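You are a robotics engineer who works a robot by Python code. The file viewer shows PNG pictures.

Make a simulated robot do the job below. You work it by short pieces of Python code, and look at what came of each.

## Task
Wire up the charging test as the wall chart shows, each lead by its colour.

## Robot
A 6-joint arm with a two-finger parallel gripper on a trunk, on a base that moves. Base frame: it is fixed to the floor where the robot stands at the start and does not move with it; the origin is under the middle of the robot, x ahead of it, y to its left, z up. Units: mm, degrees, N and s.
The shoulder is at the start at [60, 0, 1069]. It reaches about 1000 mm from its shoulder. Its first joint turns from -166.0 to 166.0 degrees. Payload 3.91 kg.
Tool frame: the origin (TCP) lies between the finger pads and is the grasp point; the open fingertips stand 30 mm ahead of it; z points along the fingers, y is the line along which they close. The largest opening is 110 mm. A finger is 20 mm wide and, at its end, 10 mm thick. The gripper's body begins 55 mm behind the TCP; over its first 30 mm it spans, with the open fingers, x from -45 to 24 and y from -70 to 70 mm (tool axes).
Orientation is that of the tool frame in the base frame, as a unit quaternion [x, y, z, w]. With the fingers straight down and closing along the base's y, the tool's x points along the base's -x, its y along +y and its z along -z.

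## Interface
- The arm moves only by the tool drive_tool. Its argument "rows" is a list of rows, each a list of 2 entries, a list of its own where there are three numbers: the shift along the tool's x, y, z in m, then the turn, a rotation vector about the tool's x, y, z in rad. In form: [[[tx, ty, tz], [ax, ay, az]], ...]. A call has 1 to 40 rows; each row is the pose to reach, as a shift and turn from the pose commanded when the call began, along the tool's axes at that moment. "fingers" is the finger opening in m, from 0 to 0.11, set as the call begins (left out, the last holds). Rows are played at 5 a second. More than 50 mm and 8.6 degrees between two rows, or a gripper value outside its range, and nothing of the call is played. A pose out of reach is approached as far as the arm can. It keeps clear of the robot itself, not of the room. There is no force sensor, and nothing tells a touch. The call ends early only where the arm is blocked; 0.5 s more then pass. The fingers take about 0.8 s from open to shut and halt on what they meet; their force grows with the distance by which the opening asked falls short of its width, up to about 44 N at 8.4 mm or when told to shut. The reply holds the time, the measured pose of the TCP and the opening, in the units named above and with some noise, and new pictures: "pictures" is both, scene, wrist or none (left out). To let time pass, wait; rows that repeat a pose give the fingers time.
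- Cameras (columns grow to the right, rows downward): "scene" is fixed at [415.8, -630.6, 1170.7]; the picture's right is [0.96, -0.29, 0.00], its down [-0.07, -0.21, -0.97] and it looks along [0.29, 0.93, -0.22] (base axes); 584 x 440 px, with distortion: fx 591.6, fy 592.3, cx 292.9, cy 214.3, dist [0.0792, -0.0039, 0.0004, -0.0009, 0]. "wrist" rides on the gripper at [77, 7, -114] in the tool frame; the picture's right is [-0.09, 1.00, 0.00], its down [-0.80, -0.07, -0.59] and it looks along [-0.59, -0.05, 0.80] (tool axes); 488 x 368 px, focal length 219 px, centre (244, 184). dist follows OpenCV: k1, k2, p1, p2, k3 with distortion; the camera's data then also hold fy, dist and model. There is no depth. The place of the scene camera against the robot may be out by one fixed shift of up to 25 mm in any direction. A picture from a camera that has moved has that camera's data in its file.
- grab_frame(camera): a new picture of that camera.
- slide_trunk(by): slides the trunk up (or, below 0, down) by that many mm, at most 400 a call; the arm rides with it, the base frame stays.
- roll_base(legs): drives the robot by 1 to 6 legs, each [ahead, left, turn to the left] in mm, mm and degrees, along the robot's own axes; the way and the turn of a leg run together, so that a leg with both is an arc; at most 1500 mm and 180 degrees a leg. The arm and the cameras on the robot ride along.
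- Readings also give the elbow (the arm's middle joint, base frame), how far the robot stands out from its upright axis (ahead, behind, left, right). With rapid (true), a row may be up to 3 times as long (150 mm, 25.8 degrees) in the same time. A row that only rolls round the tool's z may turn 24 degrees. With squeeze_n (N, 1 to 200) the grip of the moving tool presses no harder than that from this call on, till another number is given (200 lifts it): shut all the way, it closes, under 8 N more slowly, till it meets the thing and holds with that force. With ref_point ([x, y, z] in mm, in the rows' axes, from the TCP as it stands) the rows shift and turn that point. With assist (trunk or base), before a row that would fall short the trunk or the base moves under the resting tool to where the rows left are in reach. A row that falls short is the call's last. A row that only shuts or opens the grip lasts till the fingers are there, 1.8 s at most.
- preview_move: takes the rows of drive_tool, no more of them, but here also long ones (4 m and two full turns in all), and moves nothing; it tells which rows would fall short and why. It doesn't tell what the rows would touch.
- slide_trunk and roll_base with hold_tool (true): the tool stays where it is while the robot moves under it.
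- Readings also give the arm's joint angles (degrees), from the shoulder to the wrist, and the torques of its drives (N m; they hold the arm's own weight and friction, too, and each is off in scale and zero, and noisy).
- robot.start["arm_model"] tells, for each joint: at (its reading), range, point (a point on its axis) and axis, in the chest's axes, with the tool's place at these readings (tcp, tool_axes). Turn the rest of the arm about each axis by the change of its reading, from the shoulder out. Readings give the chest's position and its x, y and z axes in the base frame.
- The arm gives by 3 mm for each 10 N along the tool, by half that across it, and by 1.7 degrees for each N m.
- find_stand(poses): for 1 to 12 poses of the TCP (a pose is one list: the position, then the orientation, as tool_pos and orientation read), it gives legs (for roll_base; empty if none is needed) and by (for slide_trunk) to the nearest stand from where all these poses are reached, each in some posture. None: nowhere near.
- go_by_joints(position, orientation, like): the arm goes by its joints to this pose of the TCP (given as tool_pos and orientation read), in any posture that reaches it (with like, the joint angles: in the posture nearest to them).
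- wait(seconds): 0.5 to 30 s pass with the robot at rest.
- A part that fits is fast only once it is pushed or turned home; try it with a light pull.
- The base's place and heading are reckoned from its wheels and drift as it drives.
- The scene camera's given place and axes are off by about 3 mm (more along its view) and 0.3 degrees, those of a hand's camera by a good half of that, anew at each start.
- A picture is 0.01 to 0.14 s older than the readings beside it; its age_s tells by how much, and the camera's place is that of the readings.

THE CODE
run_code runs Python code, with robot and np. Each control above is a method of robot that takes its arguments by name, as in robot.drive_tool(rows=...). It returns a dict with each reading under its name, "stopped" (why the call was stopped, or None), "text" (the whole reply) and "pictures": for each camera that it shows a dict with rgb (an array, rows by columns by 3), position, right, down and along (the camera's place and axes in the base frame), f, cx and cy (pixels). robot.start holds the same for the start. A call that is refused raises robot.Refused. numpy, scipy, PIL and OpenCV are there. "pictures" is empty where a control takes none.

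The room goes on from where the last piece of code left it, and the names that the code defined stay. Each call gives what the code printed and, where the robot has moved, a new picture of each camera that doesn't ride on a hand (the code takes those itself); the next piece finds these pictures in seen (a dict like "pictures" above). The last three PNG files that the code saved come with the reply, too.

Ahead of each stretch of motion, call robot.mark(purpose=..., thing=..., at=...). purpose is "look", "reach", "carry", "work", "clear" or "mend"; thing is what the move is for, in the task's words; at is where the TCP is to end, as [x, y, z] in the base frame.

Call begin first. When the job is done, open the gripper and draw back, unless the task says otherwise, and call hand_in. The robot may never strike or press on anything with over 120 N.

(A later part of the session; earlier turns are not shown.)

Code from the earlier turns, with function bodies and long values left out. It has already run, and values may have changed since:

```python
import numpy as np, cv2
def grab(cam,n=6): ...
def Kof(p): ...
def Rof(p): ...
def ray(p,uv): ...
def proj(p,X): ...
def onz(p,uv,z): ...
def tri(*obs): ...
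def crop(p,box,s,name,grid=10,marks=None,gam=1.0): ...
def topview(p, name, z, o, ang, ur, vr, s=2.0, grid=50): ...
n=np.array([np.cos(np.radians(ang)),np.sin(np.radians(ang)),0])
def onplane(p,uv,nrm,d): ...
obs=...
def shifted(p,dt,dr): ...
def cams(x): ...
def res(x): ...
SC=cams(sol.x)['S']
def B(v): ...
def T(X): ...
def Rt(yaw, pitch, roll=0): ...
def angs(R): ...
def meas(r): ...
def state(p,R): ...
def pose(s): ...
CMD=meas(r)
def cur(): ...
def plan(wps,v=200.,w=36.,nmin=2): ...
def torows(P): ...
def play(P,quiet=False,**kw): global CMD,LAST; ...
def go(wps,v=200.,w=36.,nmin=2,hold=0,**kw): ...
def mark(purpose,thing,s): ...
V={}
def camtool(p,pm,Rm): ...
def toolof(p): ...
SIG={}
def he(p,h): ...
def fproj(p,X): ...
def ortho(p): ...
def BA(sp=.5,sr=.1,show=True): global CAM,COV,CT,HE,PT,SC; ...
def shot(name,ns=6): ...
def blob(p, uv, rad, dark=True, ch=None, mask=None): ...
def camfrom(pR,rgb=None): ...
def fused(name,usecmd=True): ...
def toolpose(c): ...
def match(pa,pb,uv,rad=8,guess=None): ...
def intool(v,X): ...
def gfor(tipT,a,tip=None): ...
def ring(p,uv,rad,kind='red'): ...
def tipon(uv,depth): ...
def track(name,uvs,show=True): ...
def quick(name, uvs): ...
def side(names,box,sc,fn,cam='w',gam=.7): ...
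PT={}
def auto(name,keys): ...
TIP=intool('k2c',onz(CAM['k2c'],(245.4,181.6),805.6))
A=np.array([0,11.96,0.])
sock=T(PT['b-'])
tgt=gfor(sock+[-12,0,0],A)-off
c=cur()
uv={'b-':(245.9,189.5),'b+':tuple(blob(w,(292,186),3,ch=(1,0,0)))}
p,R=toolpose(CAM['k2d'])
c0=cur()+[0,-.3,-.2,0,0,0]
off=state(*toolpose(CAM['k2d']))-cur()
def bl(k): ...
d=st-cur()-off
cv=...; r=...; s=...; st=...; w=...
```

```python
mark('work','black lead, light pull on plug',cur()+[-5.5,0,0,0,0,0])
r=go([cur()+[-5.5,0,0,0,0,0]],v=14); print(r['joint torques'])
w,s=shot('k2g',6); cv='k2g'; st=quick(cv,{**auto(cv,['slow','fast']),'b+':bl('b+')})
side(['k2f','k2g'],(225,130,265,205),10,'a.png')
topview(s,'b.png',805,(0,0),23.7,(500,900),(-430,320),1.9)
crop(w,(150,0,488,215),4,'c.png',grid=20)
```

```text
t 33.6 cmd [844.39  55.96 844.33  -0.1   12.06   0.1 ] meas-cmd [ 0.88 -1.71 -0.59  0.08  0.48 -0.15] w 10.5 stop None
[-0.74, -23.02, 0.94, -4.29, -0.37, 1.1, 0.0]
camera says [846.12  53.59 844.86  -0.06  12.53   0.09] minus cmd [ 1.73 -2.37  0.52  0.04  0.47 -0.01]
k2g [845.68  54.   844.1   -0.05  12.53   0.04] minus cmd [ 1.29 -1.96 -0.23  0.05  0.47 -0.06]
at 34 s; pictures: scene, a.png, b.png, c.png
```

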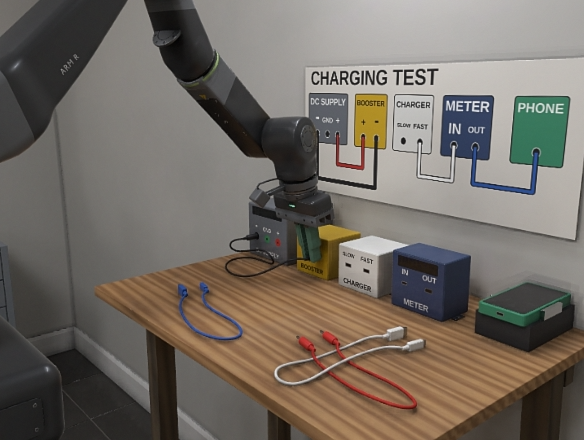

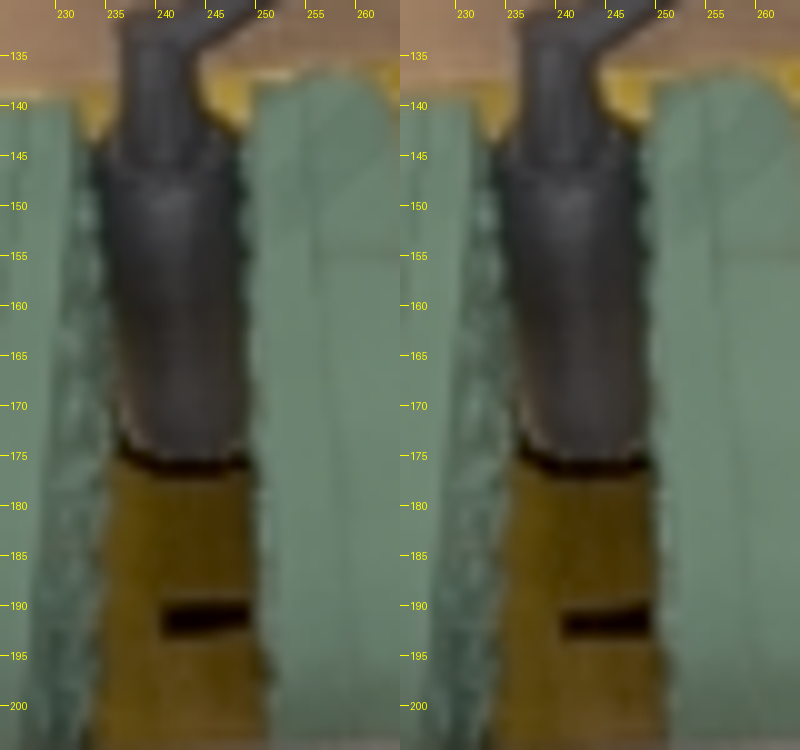

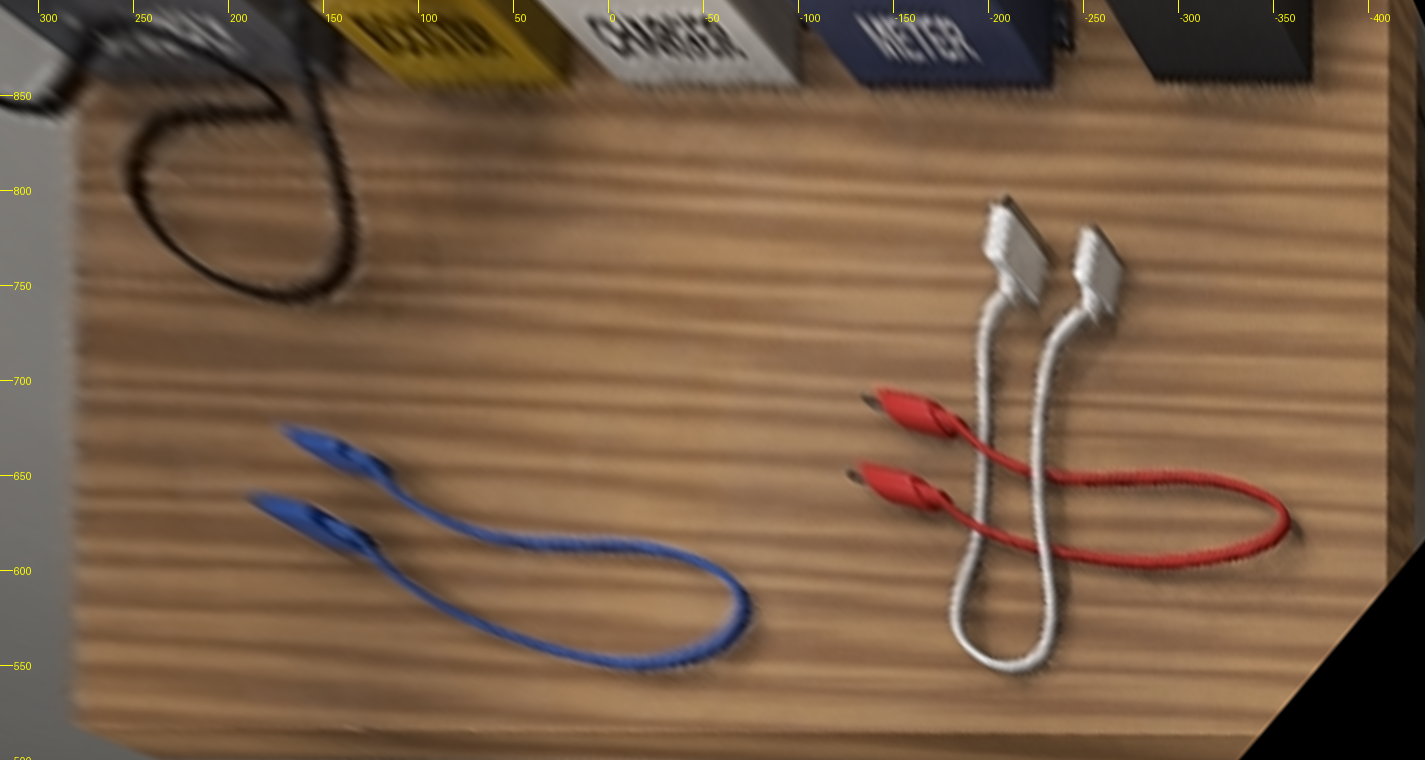

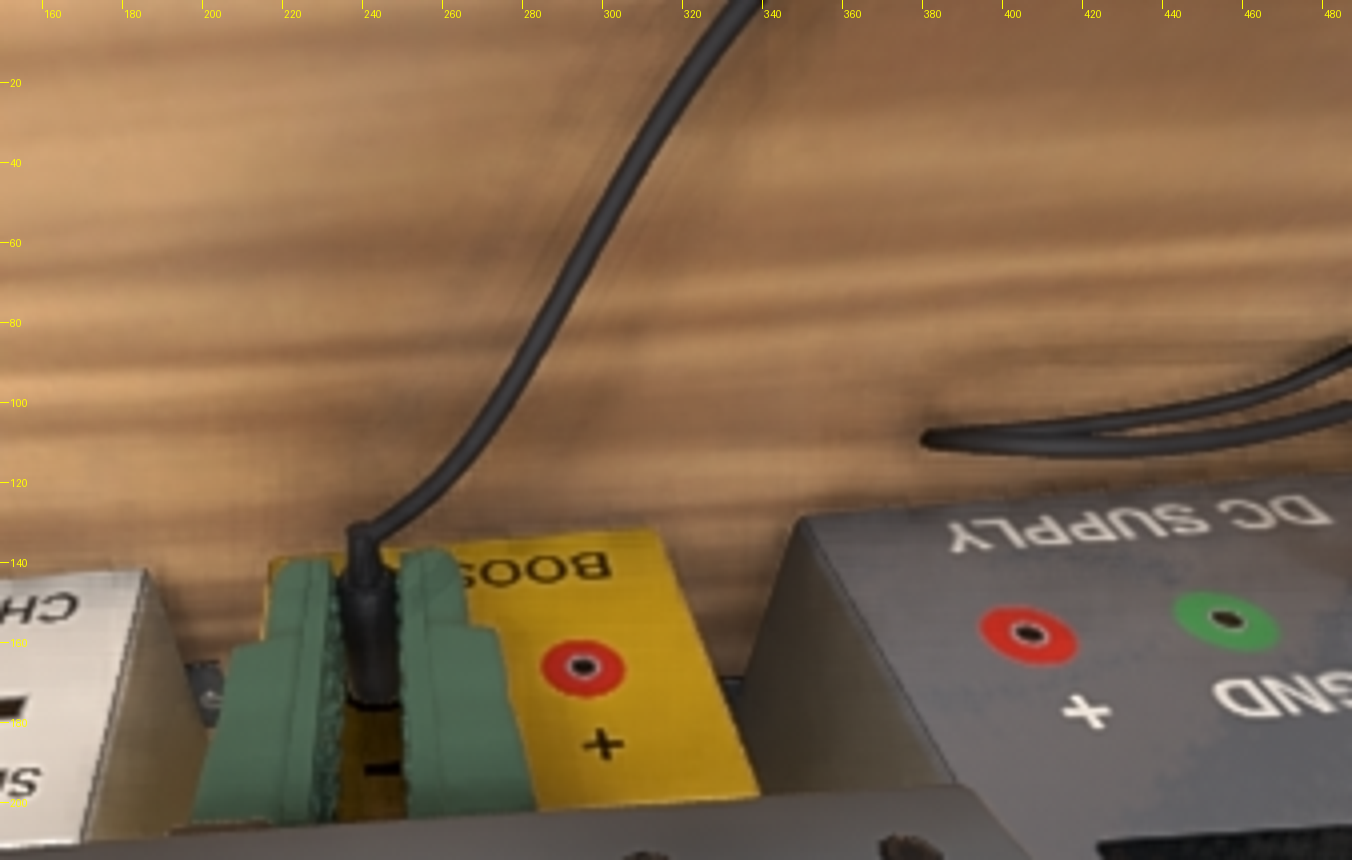

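```python
obs['k2g']={**auto('k2g',['slow']),'b+':bl('b+'),'dc+':bl('dc+'),'gnd':tuple(blob(w,proj(w,PT['gnd']),4,ch=(0,1,0)))}; print(obs['k2g']); BA(show=False)
for k in('dc-','gnd','dc+','b+','b-','fast'): print(k,T(PT[k]))
a=T(onz(CAM['W1'],(285.3,112.5),806)); b=T(onz(CAM['W1'],(262.5,109.0),806)); d=a-b; yaw=np.degrees(np.arctan2(d[1],d[0])); print(a,b,yaw)
g=a-32*d/np.linalg.norm(d)
tgt=np.array([g[0],g[1],850,yaw,12,0])-np.array([-1,-1.5,0,0,0,0])
c=cur(); mark('clear','black lead, second plug',c+[-15,0,50,0,0,0])
play([CMD],fingers=28)
mark('reach','red lead, first plug',tgt)
r=go([c+[-6,0,28,0,0,0],[790,0,895,22,12,0],[715,-130,885,68,12,0],tgt],v=190)
w,s=shot('r2a'); crop(w,(130,20,380,215),6,'a.png',gam=.9,marks=proj(w,[PT[k] for k in('r1','r2')]))
crop(w,(0,0,488,260),3,'b.png',grid=20)
```

```text
{'slow': (np.float64(147.0483140334165), np.float64(177.02111588026162)), 'b+': (np.float64(295.3375837399372), np.float64(166.22557931278405)), 'dc+': (np.float64(406.940194134224), np.float64(158.00354869011588)), 'gnd': (np.float64(456.38636593638705), np.float64(154.34179178051784))}
scene [-9.97  5.33 -0.77  0.25  0.14 -0.03] HE [0.69 1.05 0.05 0.03 0.23 0.06] +- [0.32 0.35 0.5  0.1  0.1  0.08] gap 0.7189893866369135 rms 0.3624932114018843
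dc- [864.17 250.15 844.51]
gnd [863.17 213.52 845.12]
dc+ [863.61 178.13 844.63]
b+ [863.05  93.92 844.81]
b- [863.03  53.85 844.59]
fast [862.51 -68.2  844.53]
[ 688.69 -136.05  806.  ] [ 677.66 -183.55  806.  ] 76.93486065900638
t 34.5 cmd [844.39  55.96 844.33  -0.1   12.06   0.1 ] meas-cmd [-2.11 -0.23 -1.05  0.07 -0.12 -0.25] w 27.4 stop None
t 38.2 cmd [ 682.45 -165.73  850.     76.93   12.      0.  ] meas-cmd [-2.88 -1.15 -1.41 -0.13  0.05 -0.13] w 27.4 stop None
camera says [ 681.19 -168.48  849.91   76.94   12.02    0.09] minus cmd [-1.27 -2.76 -0.09  0.01  0.02  0.09]
at 38 s; pictures: scene, a.png, b.png
```

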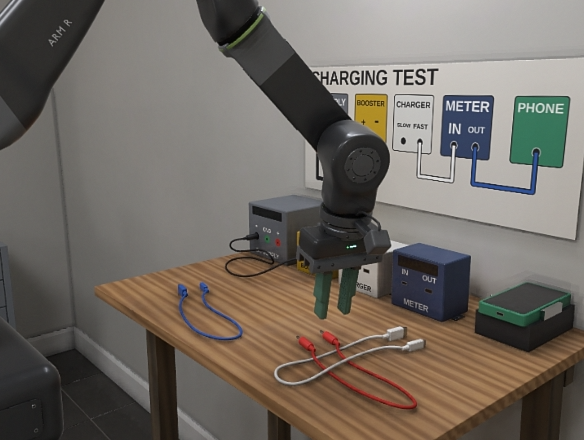

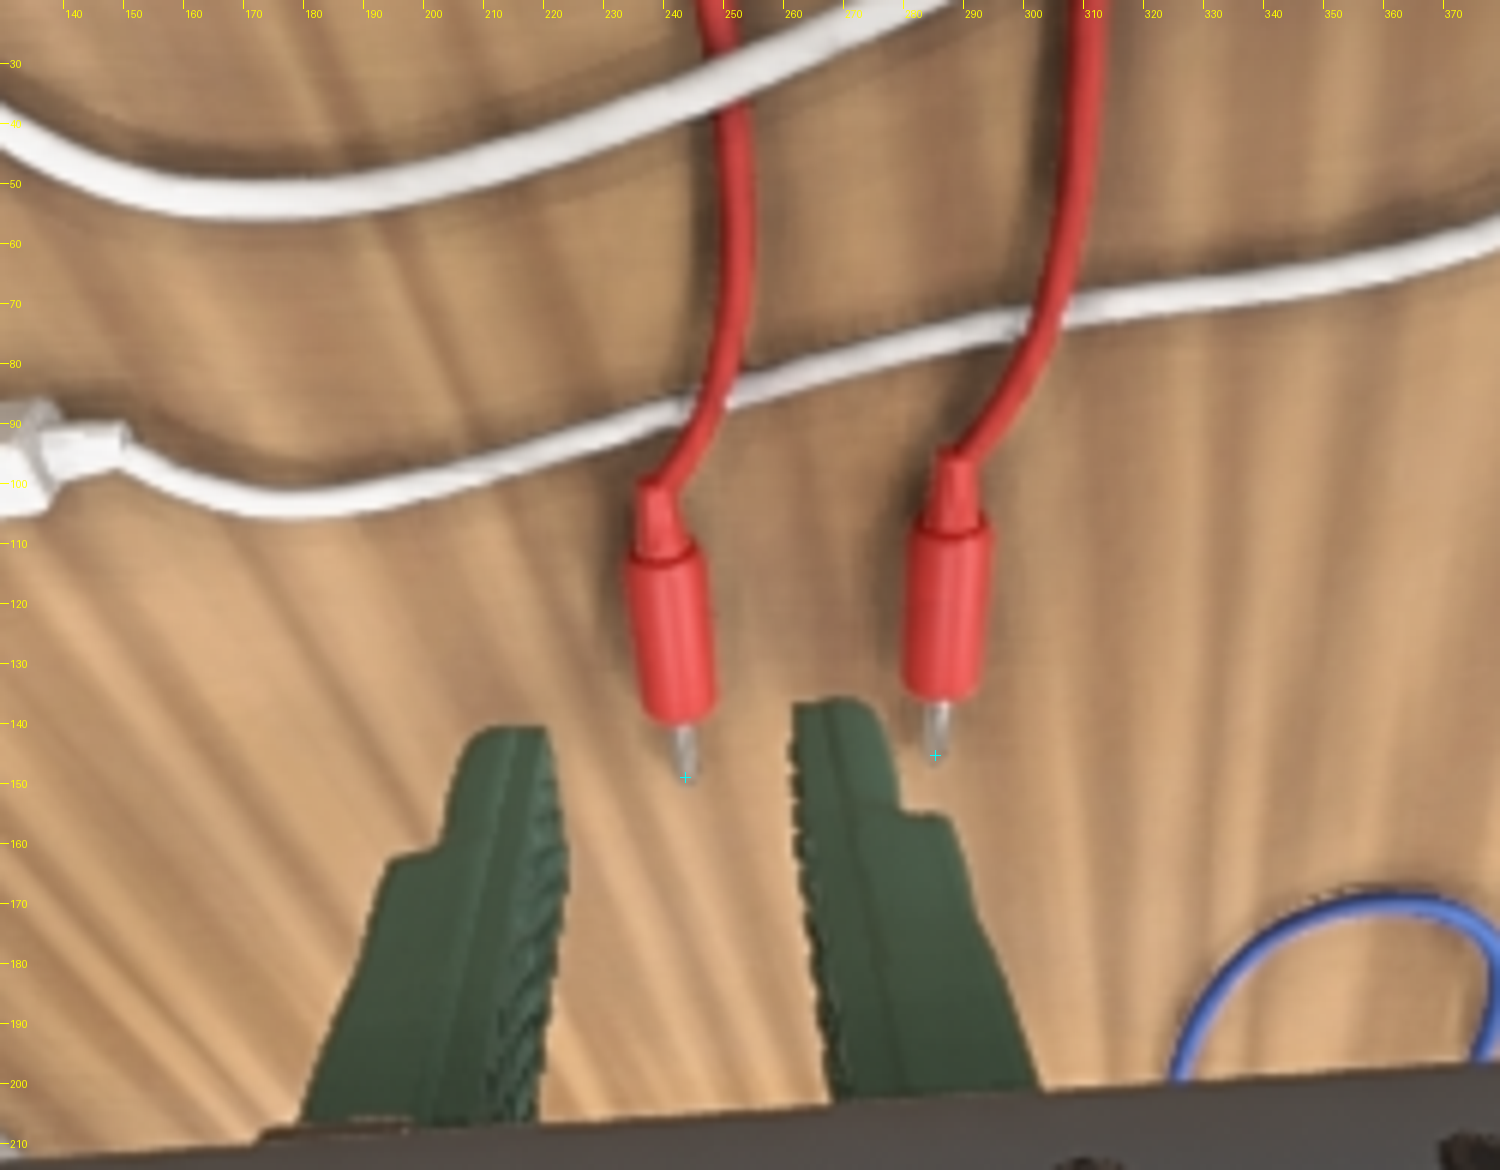

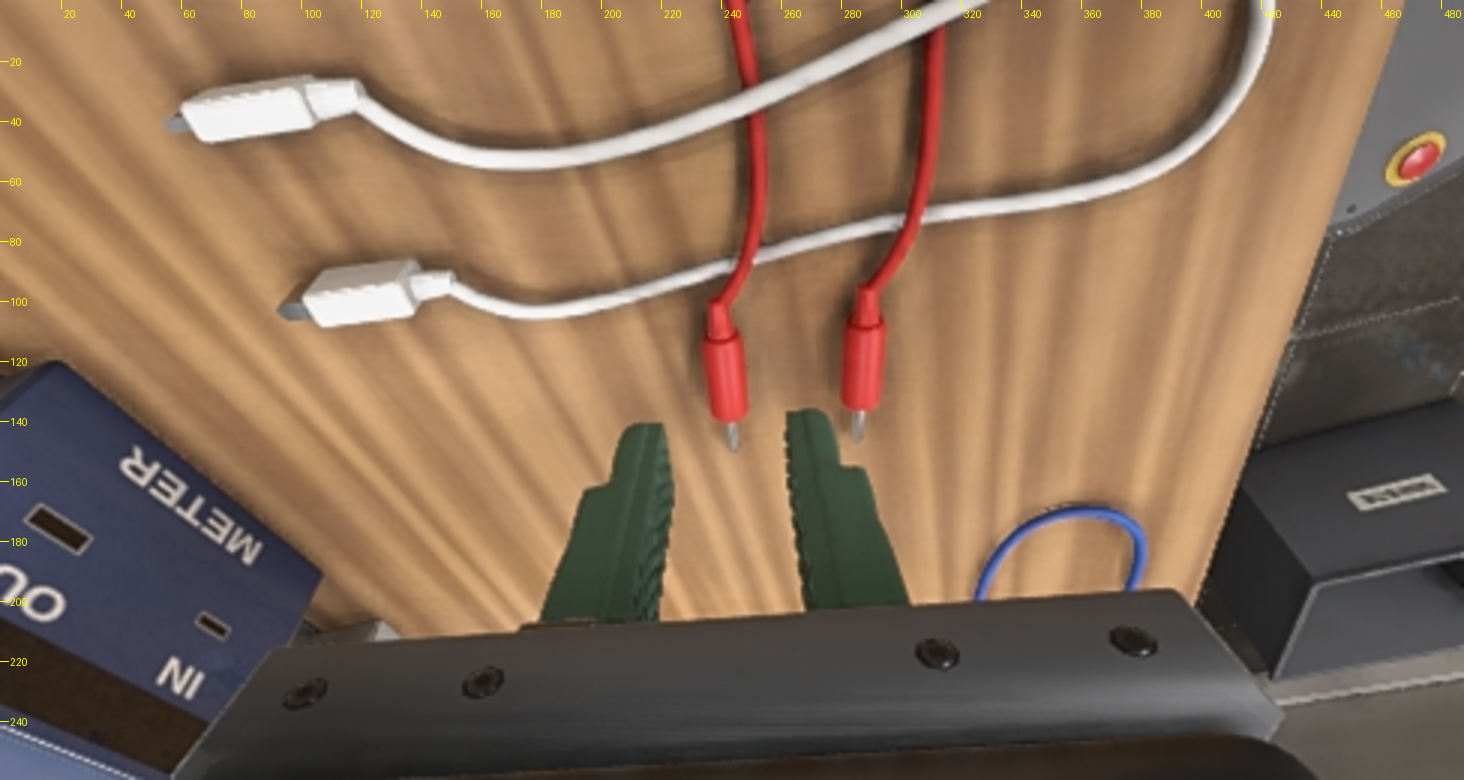

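```python
crop(w,(45,10,165,125),11,'a.png',gam=2.0); crop(w,(0,110,115,225),11,'b.png',gam=.7,marks=proj(w,[PT[k] for k in('in','out','meBL','meBR')]))
```

```text
at 38 s; pictures: a.png, b.png
```

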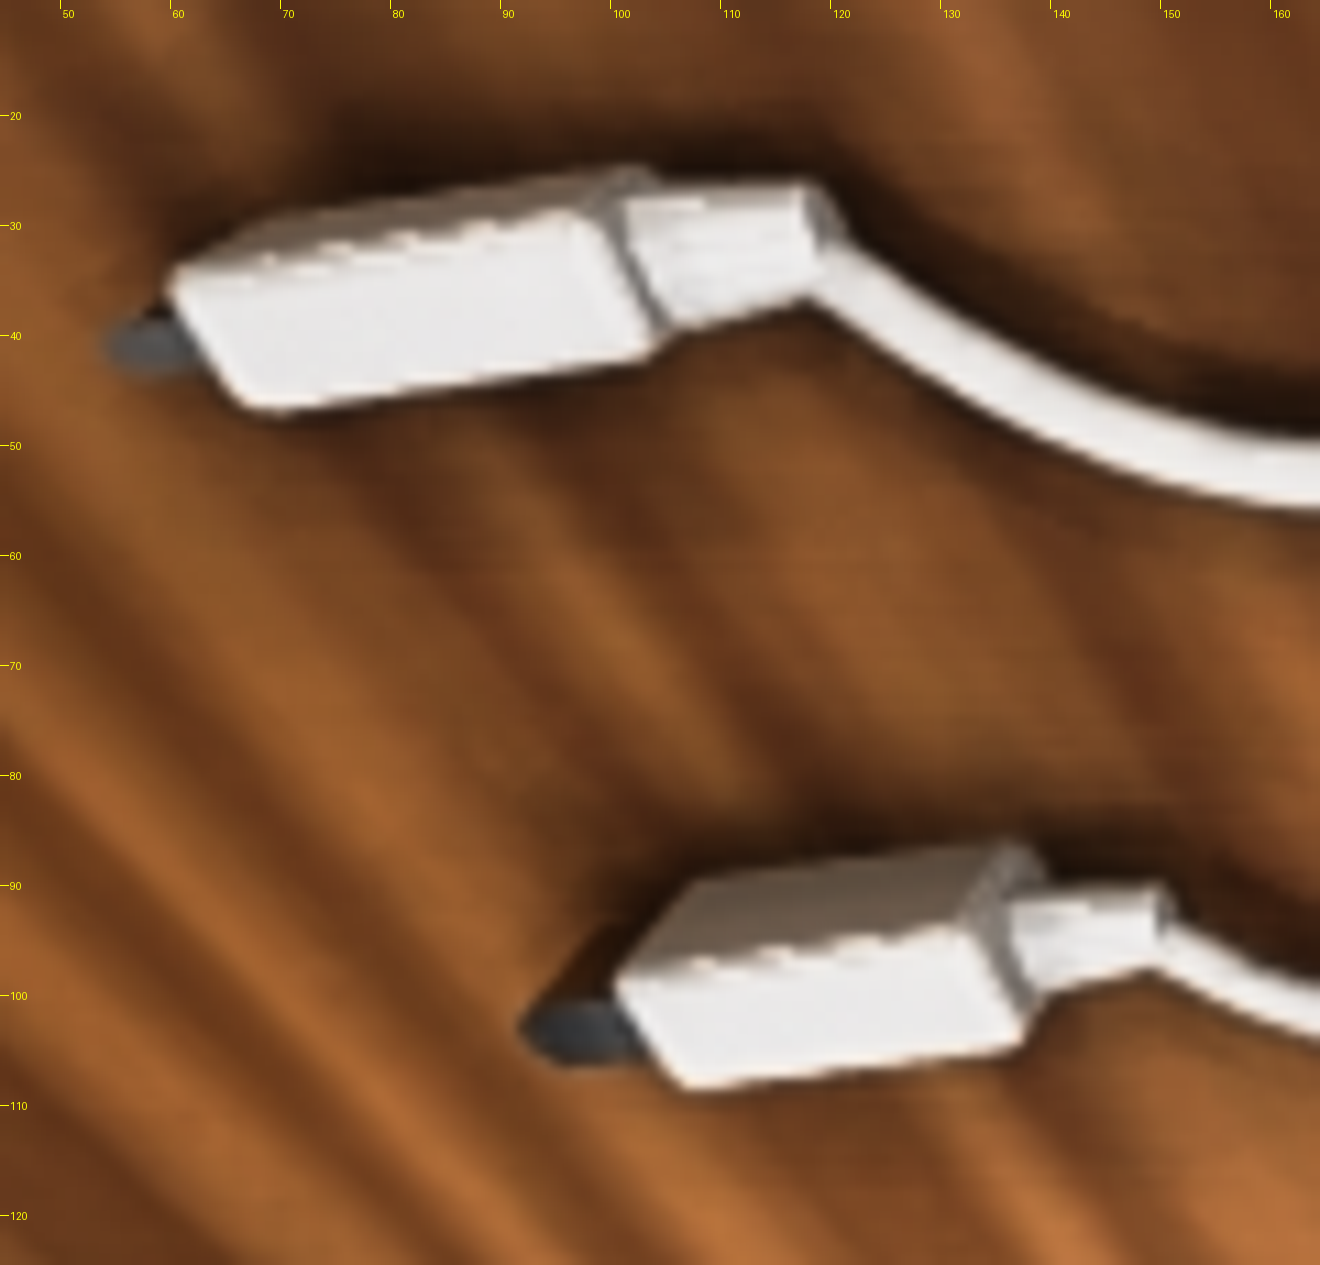

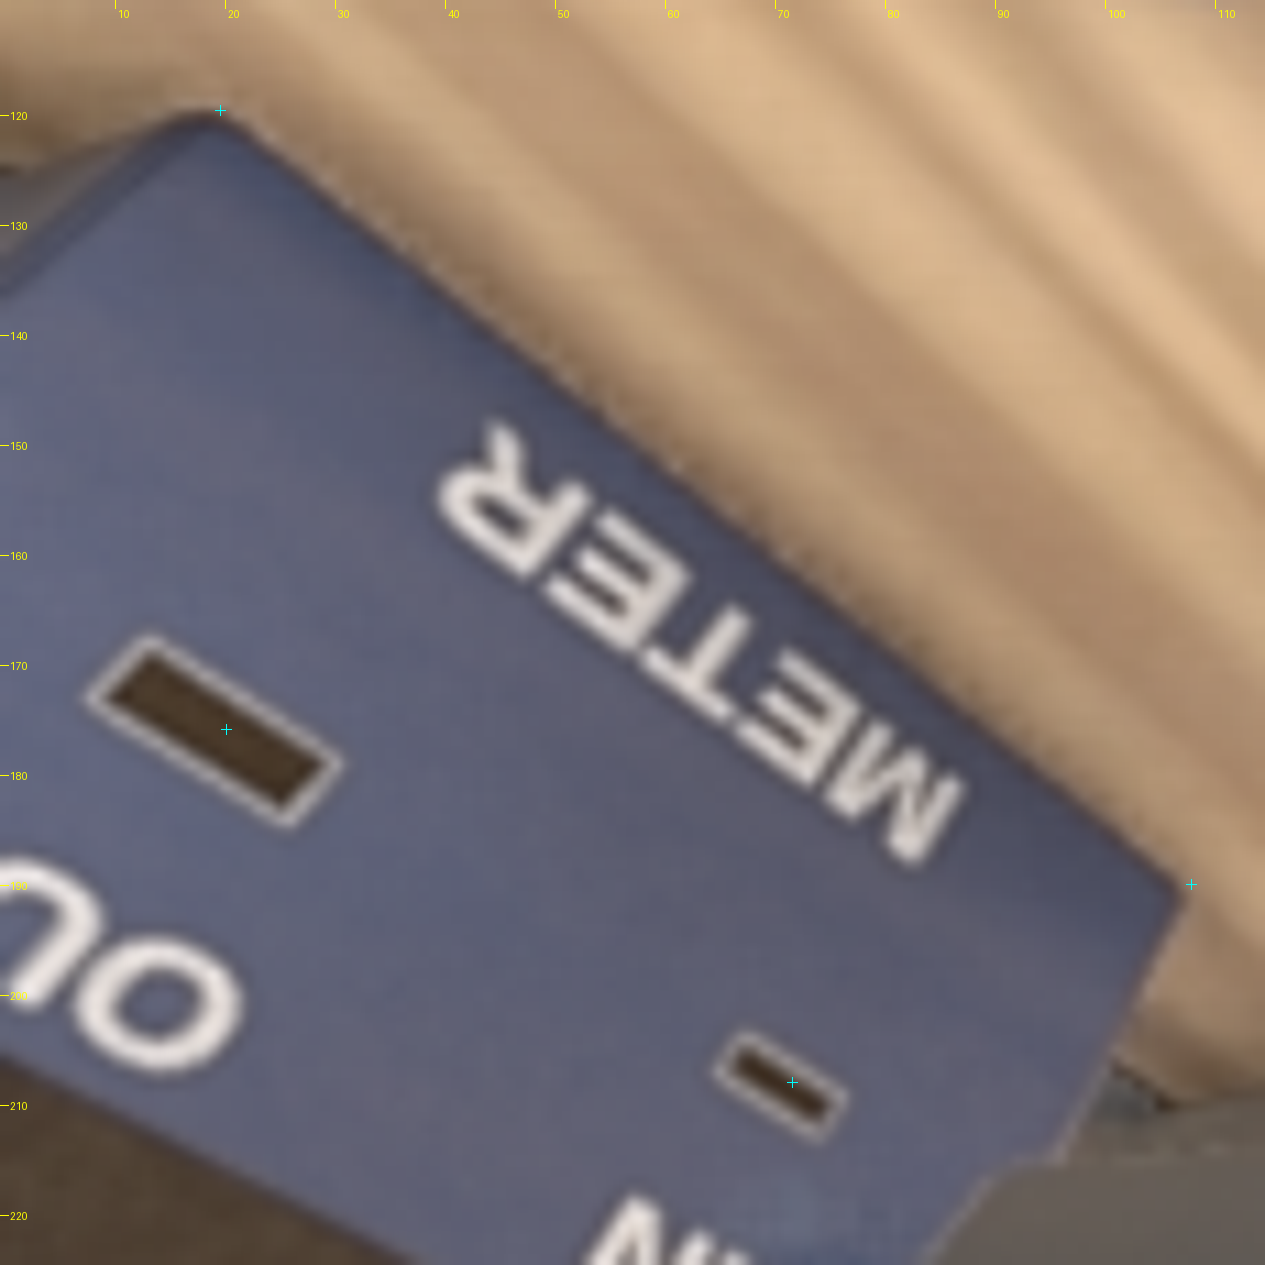

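```python
track('r2a',{'in':(70.55,208.2),'out':(19.2,176.1),'r2':(243.7,149.7),'r1':(285.2,146.4),'meBL':(107.5,190.5),'meBR':(19.5,119.3)})
for k in('in','out','r1','r2','ph','meBL'): print(k,T(PT[k]))
c=CAM['r2a']; zc=806.3
P_={k:T(onz(c,u,z)) for k,(u,z) in {'tip':((243.7,149.9),zc),'end':((238.3,99.6),zc),'front':((242.8,140.3),zc+5),'rear':((240.0,113.8),zc+5.3),'L':((234.3,118),zc),'R':((247.6,117.5),zc)}.items()}
print(P_); d=P_['tip']-P_['end']; yaw=np.degrees(np.arctan2(d[1],d[0])); print(yaw,np.linalg.norm(P_['L']-P_['R']))
crop(w,(220,90,265,160),14,'a.png',grid=5,marks=[(243.7,149.9),(238.3,99.6),(242.8,140.3),(240.0,113.8),(234.3,118),(247.6,117.5)])
```

```text
scene [-10.01   5.58   0.31   0.22   0.22  -0.05] HE [ 0.7   1.12 -0.04  0.05  0.22  0.05] +- [0.32 0.34 0.48 0.1  0.09 0.07] gap 0.7440950447523748 rms 0.3586709459565971
r2a [ 680.53 -167.89  849.14   76.87   12.01   -0.05] minus cmd [-1.92 -2.17 -0.86 -0.06  0.01 -0.05]
in [ 862.25 -151.62  844.27]
out [ 862.27 -199.73  844.32]
r1 [ 649.78 -126.87  805.31]
r2 [ 688.83 -136.08  805.74]
ph [ 861.9  -322.41  843.99]
meBL [ 863.18 -125.62  800.72]
{'tip': array([ 688.72, -136.21,  806.3 ]), 'end': array([ 676.95, -186.28,  806.3 ]), 'front': array([ 684.87, -150.99,  811.3 ]), 'rear': array([ 678.71, -177.02,  811.6 ]), 'L': array([ 685.54, -171.84,  806.3 ]), 'R': array([ 674.68, -168.68,  806.3 ])}
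76.77322884116217 11.30697725102543
at 38 s; pictures: a.png
```

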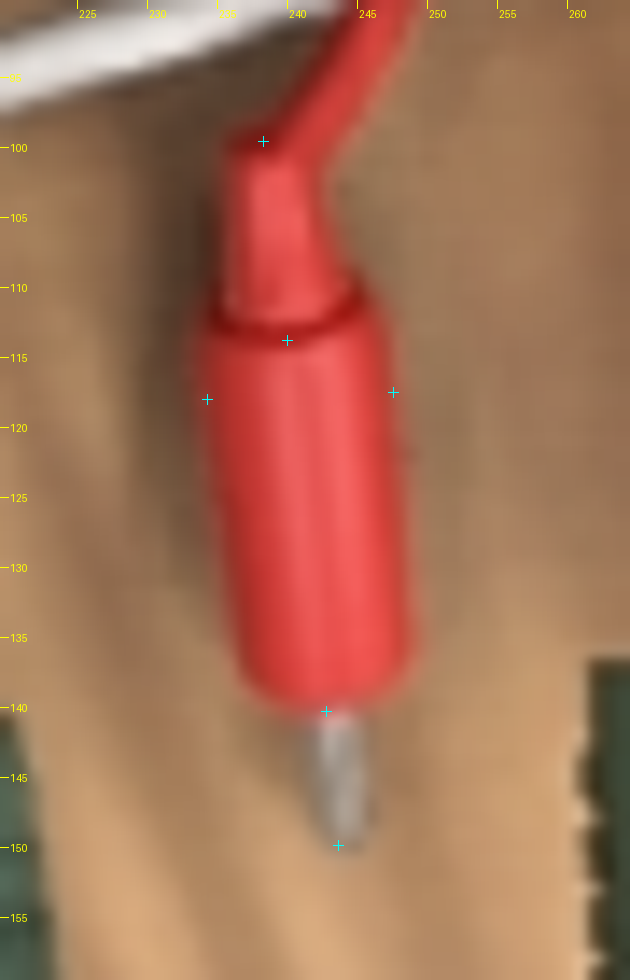

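```python
off=state(*toolpose(CAM['r2a']))-cur(); u=d/np.linalg.norm(d); g=P_['front']-16.3*u
tgt=np.array([g[0],g[1],805.4,yaw,12,0])-off
mark('reach','red lead, first plug',tgt)
r=go([tgt+[0,0,15,0,0,0],tgt],v=70,fingers=23)
w,s=shot('r2b',4)
r=play([CMD],fingers=0); w,s=shot('r2c',4); print(r['joint torques'])
side(['r2b','r2c'],(220,120,270,200),12,'a.png',gam=.9)
crop(w,(0,130,130,260),8,'b.png',gam=.7,marks=proj(w,[PT[k] for k in('in','out','meBL','meBR')]))
```

```text
t 39.3 cmd [ 683.06 -164.69  806.26   76.83   11.99    0.05] meas-cmd [-3.94 -2.54  1.33 -0.01  0.07 -0.02] w 22.5 stop None
camera says [ 681.28 -167.46  806.98   76.83   12.01    0.16] minus cmd [-1.78 -2.77  0.72 -0.01  0.01  0.11]
t 40.1 cmd [ 683.06 -164.69  806.26   76.83   11.99    0.05] meas-cmd [-3.86 -2.35  1.63 -0.01  0.07 -0.02] w 10.2 stop None
camera says [ 681.25 -167.21  807.21   76.82   12.02    0.22] minus cmd [-1.81 -2.52  0.94 -0.01  0.03  0.17]
[0.93, -20.4, 0.94, -5.62, -0.57, 0.03, 0.03]
at 40 s; pictures: scene, a.png, b.png
```

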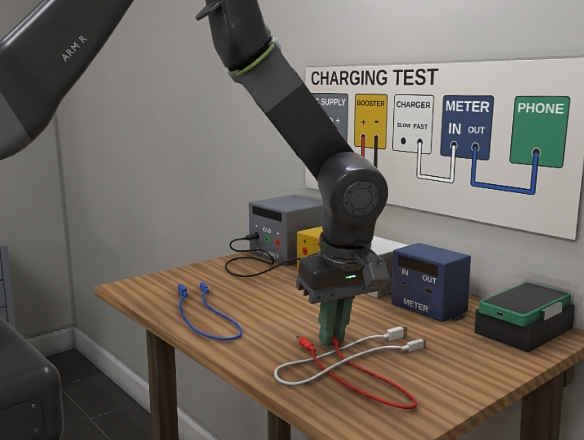

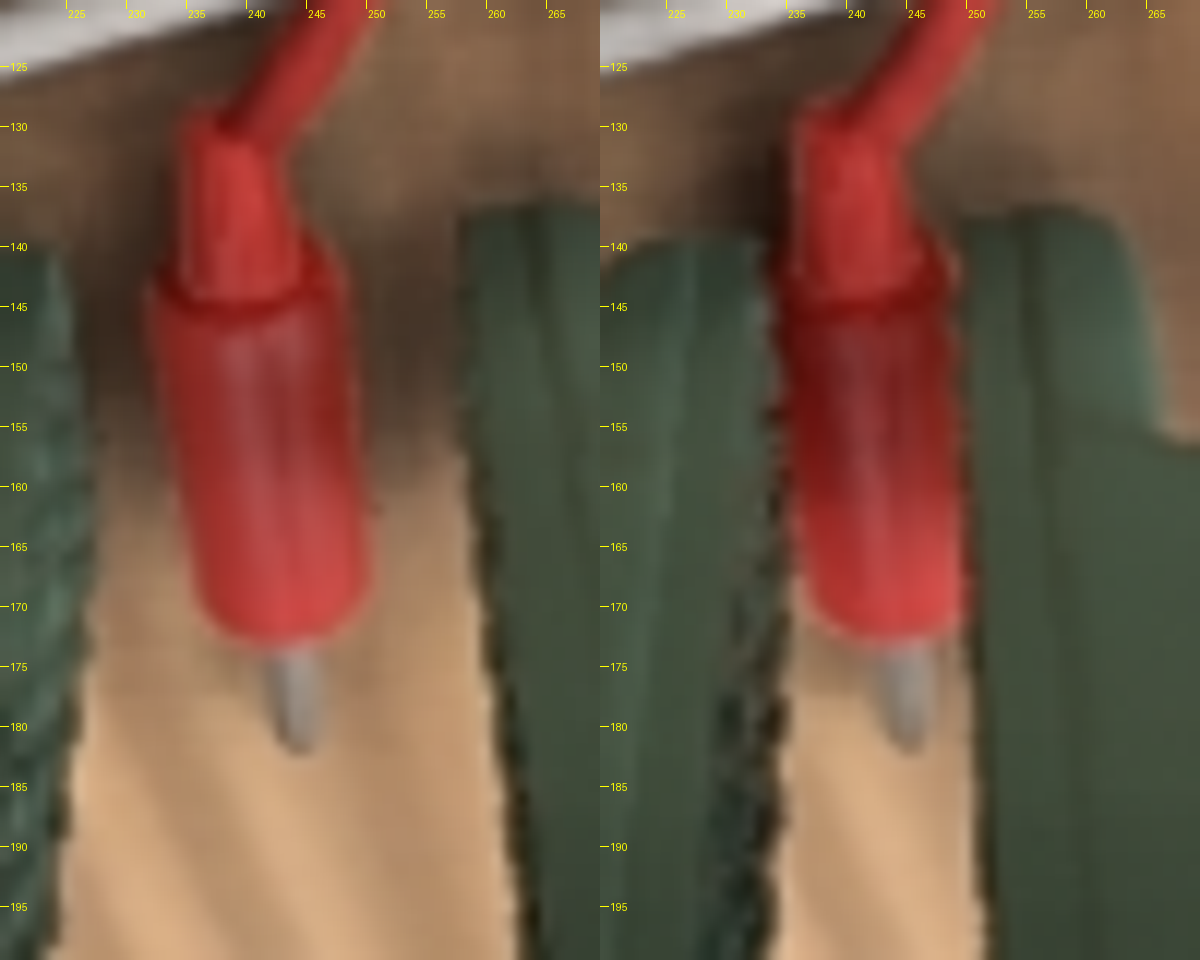

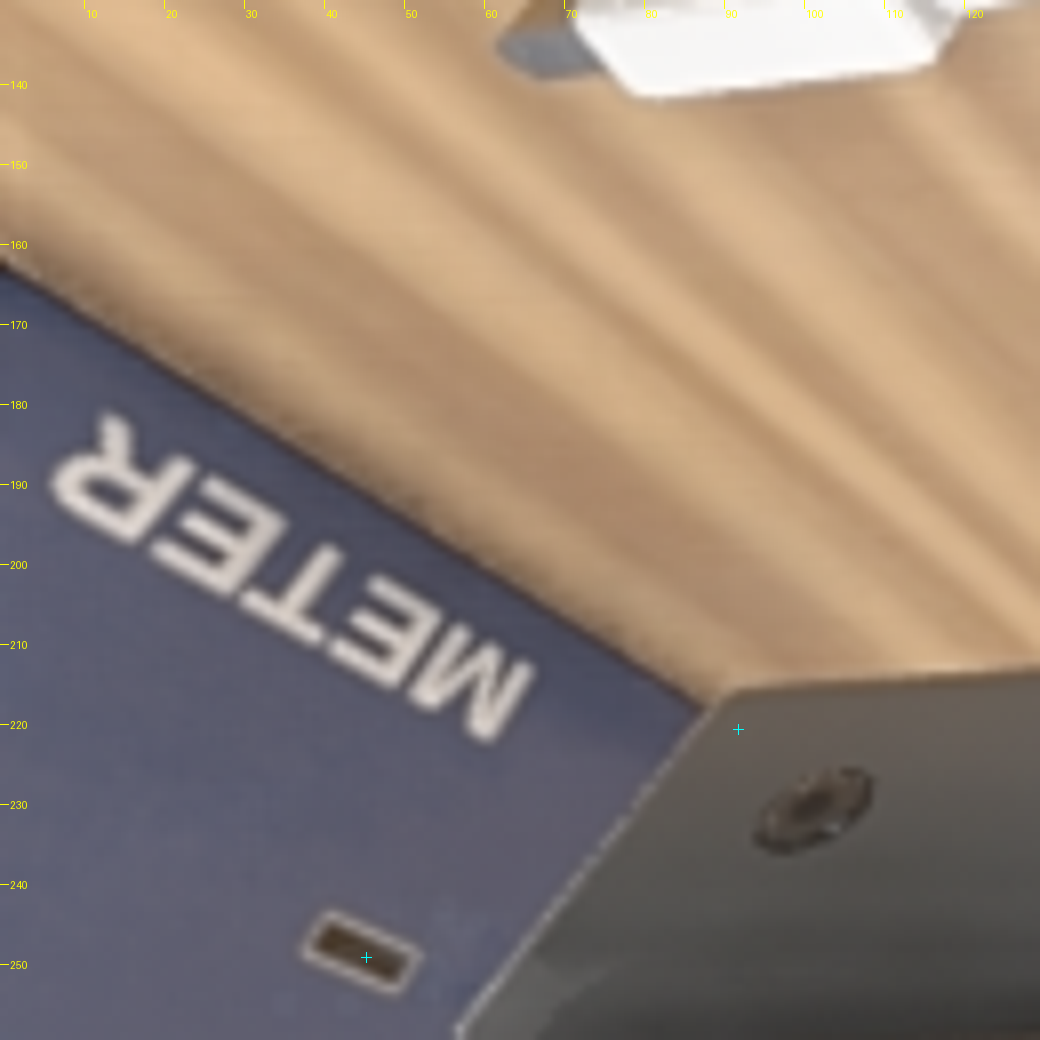

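```python
track('r2b',{'in':(44.6,248.6),'r2':(244.4,182.2)}); st=quick('r2c',{'in':(44.6,248.6)})
TIP=intool('r2c',onz(CAM['r2c'],(245.2,179.8),T(PT['r2'])[2]-.3)); print(TIP,T(PT['r2']))
A=np.array([0,12.5,0.]); off=np.array([-.8,-1.7,0,0.1,.05,-.1])
sock=T(PT['b+']); tgt=gfor(sock+[-12,0,0],A)-off
mark('carry','red lead, first plug to BOOSTER plus',tgt+[26,0,0,0,0,0])
c=cur()
r=go([c+[3,10,14,0,0,0],[700,-60,826,72,12,0],[735,45,850,45,12,0],[785,92,878,10,12.5,0],tgt+[-8,0,9,0,0,0],tgt],v=120)
w,s=shot('r2d',10); crop(w,(150,100,320,215),8,'a.png',grid=5,gam=.8,marks=np.r_[proj(w,[PT[k] for k in('b-','b+')])])
crop(s,(275,232,335,277),20,'b.png',grid=5,gam=.8)
```

```text
scene [-9.7   5.52  1.31  0.19  0.29 -0.06] HE [ 0.73  1.13 -0.04  0.05  0.22  0.04] +- [0.31 0.34 0.47 0.1  0.09 0.07] gap 0.7440876206888599 rms 0.36175693724599256
r2b [ 680.19 -167.36  807.23   76.86   12.03    0.07] minus cmd [-2.87 -2.67  0.96  0.03  0.03  0.02]
r2c [ 680.17 -167.14  807.47   76.82   12.04    0.13] minus cmd [-2.88 -2.45  1.21 -0.01  0.04  0.08]
[-29.6   -0.12  34.69] [ 688.58 -136.18  806.43]
t 44.7 cmd [821.22  95.78 845.99  -0.1   12.45   0.1 ] meas-cmd [-0.36 -2.82 -1.47  0.21 -0.11 -0.  ] w 10.1 stop None
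camera says [821.78  92.83 846.34   0.2   12.41   0.04] minus cmd [ 0.56 -2.95  0.34  0.3  -0.04 -0.06]
at 45 s; pictures: scene, a.png, b.png
```

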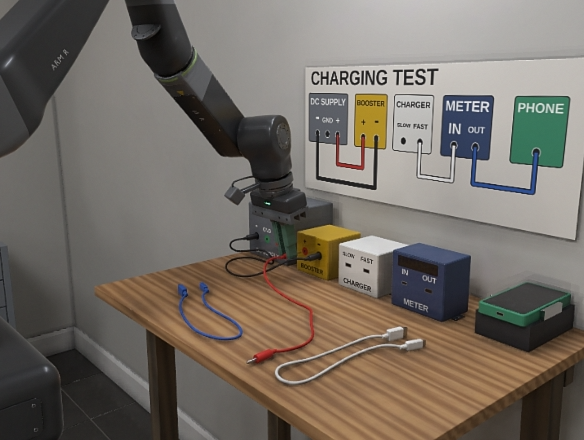

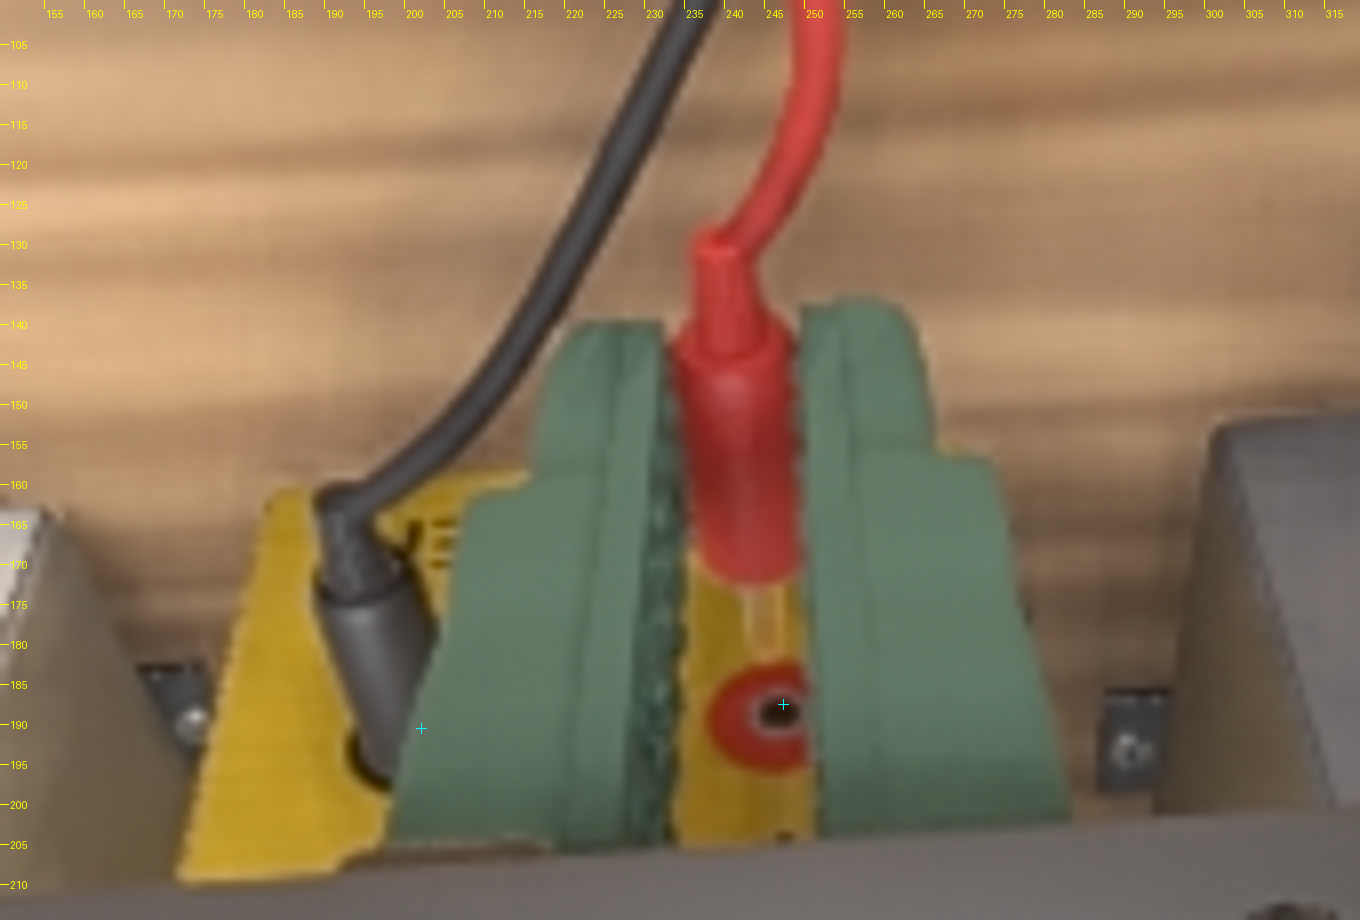

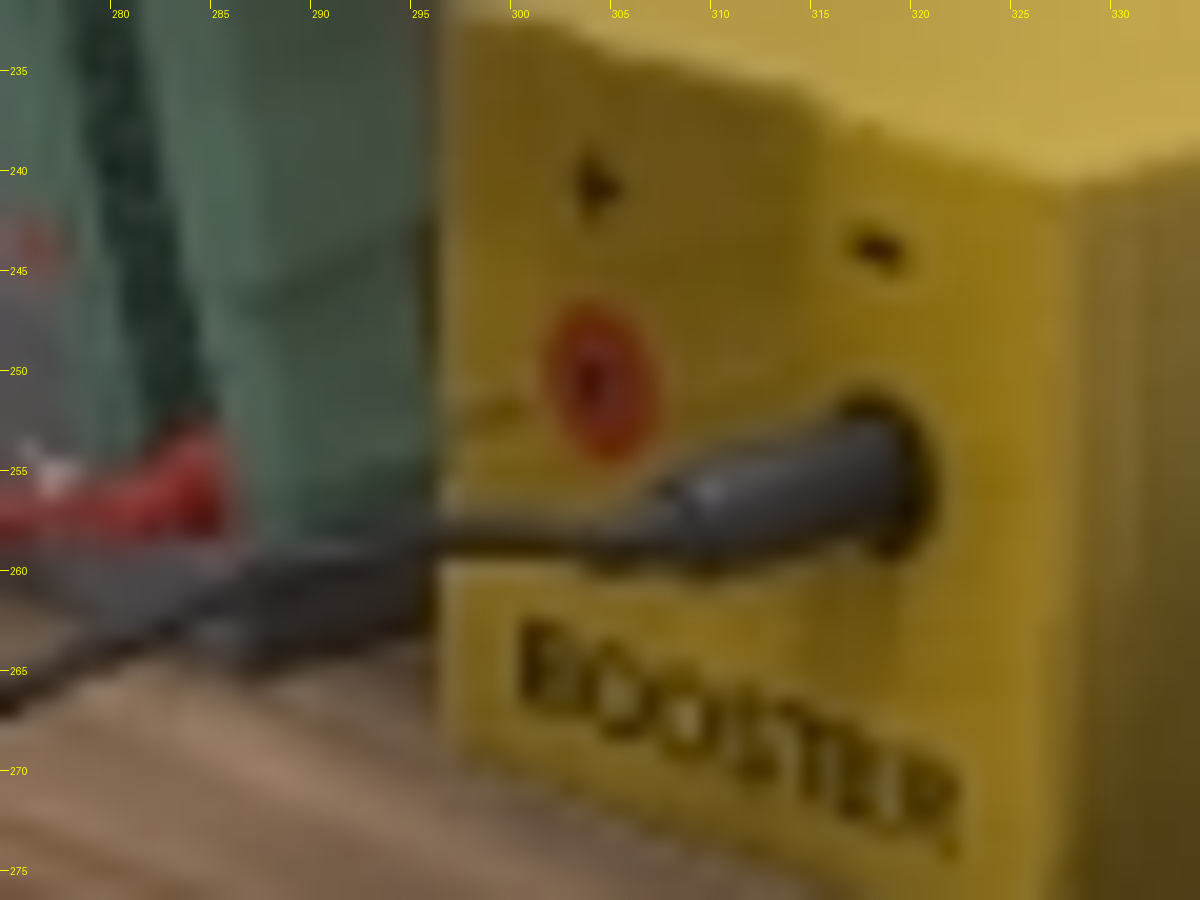

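```python
cv='r2d'; uv={'b+':tuple(blob(w,(246.6,188.5),2,ch=(1,0,0))),'dc+':bl('dc+'),**auto(cv,['slow','fast'])}; print(uv)
crop(w,(30,150,440,215),3,'a.png',marks=list(uv.values()))
track(cv,uv)
def report(cv,k,tipuv,depths):
    p,R=toolpose(CAM[cv])
    for dp in depths:
        t=tipon(tipuv,dp); print(dp,t,'socket minus tip',T(PT[k]-(p+R@t)),'scene',proj(SC,p+R@t),proj(SC,p+R@t-6*n))
    print(T(PT[k]),proj(SC,PT[k]))
print('tip from grasp',intool('r2c',onz(CAM['r2c'],(245.2,179.8),T(PT['r2'])[2])))
report(cv,'b+',(245.15,179.8),(181.5,183,184.5,186))
```

```text
{'b+': (np.float64(247.01571727948178), np.float64(188.7638835968756)), 'dc+': (np.float64(344.5279719835419), np.float64(182.28162843121558)), 'slow': (np.float64(116.03970649471279), np.float64(197.3358747312776)), 'fast': (np.float64(69.02085906177982), np.float64(200.43918947630405))}
scene [-10.     5.8    1.47   0.17   0.28  -0.08] HE [ 0.85  1.11 -0.06  0.05  0.19  0.04] +- [0.3  0.34 0.44 0.1  0.09 0.07] gap 0.750875798840314 rms 0.3618092012243139
r2d [821.08  93.24 845.69   0.18  12.38   0.07] minus cmd [-0.14 -2.54 -0.3   0.28 -0.07 -0.03]
Traceback (most recent call last):
  File "code45", line 10, in <module>
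    print('tip from grasp',intool('r2c',onz(CAM['r2c'],(245.2,179.8),T(PT['r2'])[2])))
                                            ~~~^^^^^^^
KeyError: 'r2c'
at 45 s; pictures: a.png
```

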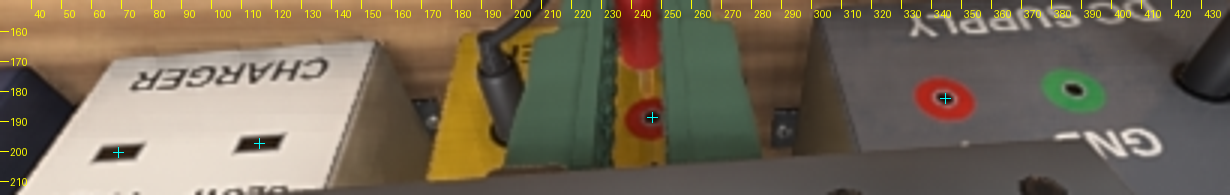

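```python
print('tip from grasp',intool('r2b',onz(CAM['r2b'],(245.2,179.8),T(PT['r2'])[2])))
report(cv,'b+',(245.15,179.8),(181.5,183,184.5,186))
d_=V['r2d']['s']['rgb'].mean(2)-V['k2a']['s']['rgb'].mean(2)*0
print(np.round(d_[249:256,297:302]))
```

```text
tip from grasp [-29.08  -0.07  33.94]
181.5 [-28.64  -0.07  33.33] socket minus tip [12.74  0.67 -0.88] scene [299.64 251.5 ] [297.32 252.09]
183 [-29.51  -0.14  34.56] socket minus tip [11.63  0.73  0.13] scene [300.09 251.9 ] [297.77 252.49]
184.5 [-30.37  -0.2   35.78] socket minus tip [10.52  0.79  1.14] scene [300.54 252.29] [298.22 252.88]
186 [-31.24  -0.27  37.  ] socket minus tip [9.41 0.85 2.15] scene [300.99 252.69] [298.68 253.28]
[863.15  93.92 844.77] [304.3  250.62]
[[68. 64. 61. 61. 61.]
 [68. 66. 62. 64. 68.]
 [71. 71. 64. 60. 66.]
 [62. 57. 49. 44. 55.]
 [55. 53. 52. 56. 61.]
 [56. 68. 64. 65. 63.]
 [56. 67. 59. 58. 59.]]
at 45 s; pictures: none, as the robot has not moved
```

```python
c0=cur()+[0,.73,.1,-.15,0,0]; off=state(*toolpose(CAM['r2d']))-cur()
mark('work','red lead, push plug into BOOSTER plus',c0+[25.6,0,0,0,0,0])
r=go([c0+[4,0,0,0,0,0],c0+[15.6,0,0,0,0,0]],v=22); print(r['joint torques'])
w,s=shot('r2e',2)
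cv='r2e'; st=quick(cv,{**auto(cv,['slow','fast']),'dc+':bl('dc+')}); d=st-cur()-off; print('deflection',d)
if d[0]>-3.2:
    r=go([c0+[29.8,d[1]*.7,d[2]*.7,0,0,0]],v=18); print(r['joint torques'])
    w,s=shot('r2f',2); cv='r2f'; st=quick(cv,{**auto(cv,['slow','fast']),'dc+':bl('dc+')}); print('deflection',st-cur()-off,'travel',st[0]-c0[0]-off[0])
    side(['r2e','r2f'],(225,130,265,205),14,'a.png',gam=.9)
else: side(['r2d','r2e'],(225,130,265,205),14,'a.png')
```

```text
t 45.9 cmd [836.82  96.51 846.09  -0.25  12.45   0.1 ] meas-cmd [-1.64 -2.21 -0.06 -0.25 -0.05 -0.19] w 10.1 stop None
[-0.12, -22.79, 0.97, -9.06, -0.97, -0.8, 0.03]
camera says [836.44  95.59 846.34  -0.48  12.18  -0.13] minus cmd [-0.38 -0.92  0.25 -0.23 -0.27 -0.23]
r2e [835.88  94.34 846.27  -0.53  12.3   -0.14] minus cmd [-0.94 -2.17  0.17 -0.28 -0.15 -0.24]
deflection [-0.8   0.37  0.48 -0.56 -0.08 -0.22]
t 47.2 cmd [851.02  96.77 846.43  -0.25  12.45   0.1 ] meas-cmd [-4.9  -2.97  0.45 -0.4  -0.55 -0.3 ] w 10.1 stop None
[0.46, -23.27, 0.96, -12.6, -1.21, -1.82, -0.05]
camera says [847.7   94.13 846.82  -0.49  11.89  -0.2 ] minus cmd [-3.32 -2.64  0.39 -0.24 -0.56 -0.3 ]
r2f [846.72  94.16 846.49  -0.54  11.87  -0.21] minus cmd [-4.31 -2.61  0.07 -0.29 -0.58 -0.31]
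deflection [-4.16 -0.07  0.37 -0.57 -0.51 -0.28] travel 25.638575430726632
at 47 s; pictures: scene, a.png
```

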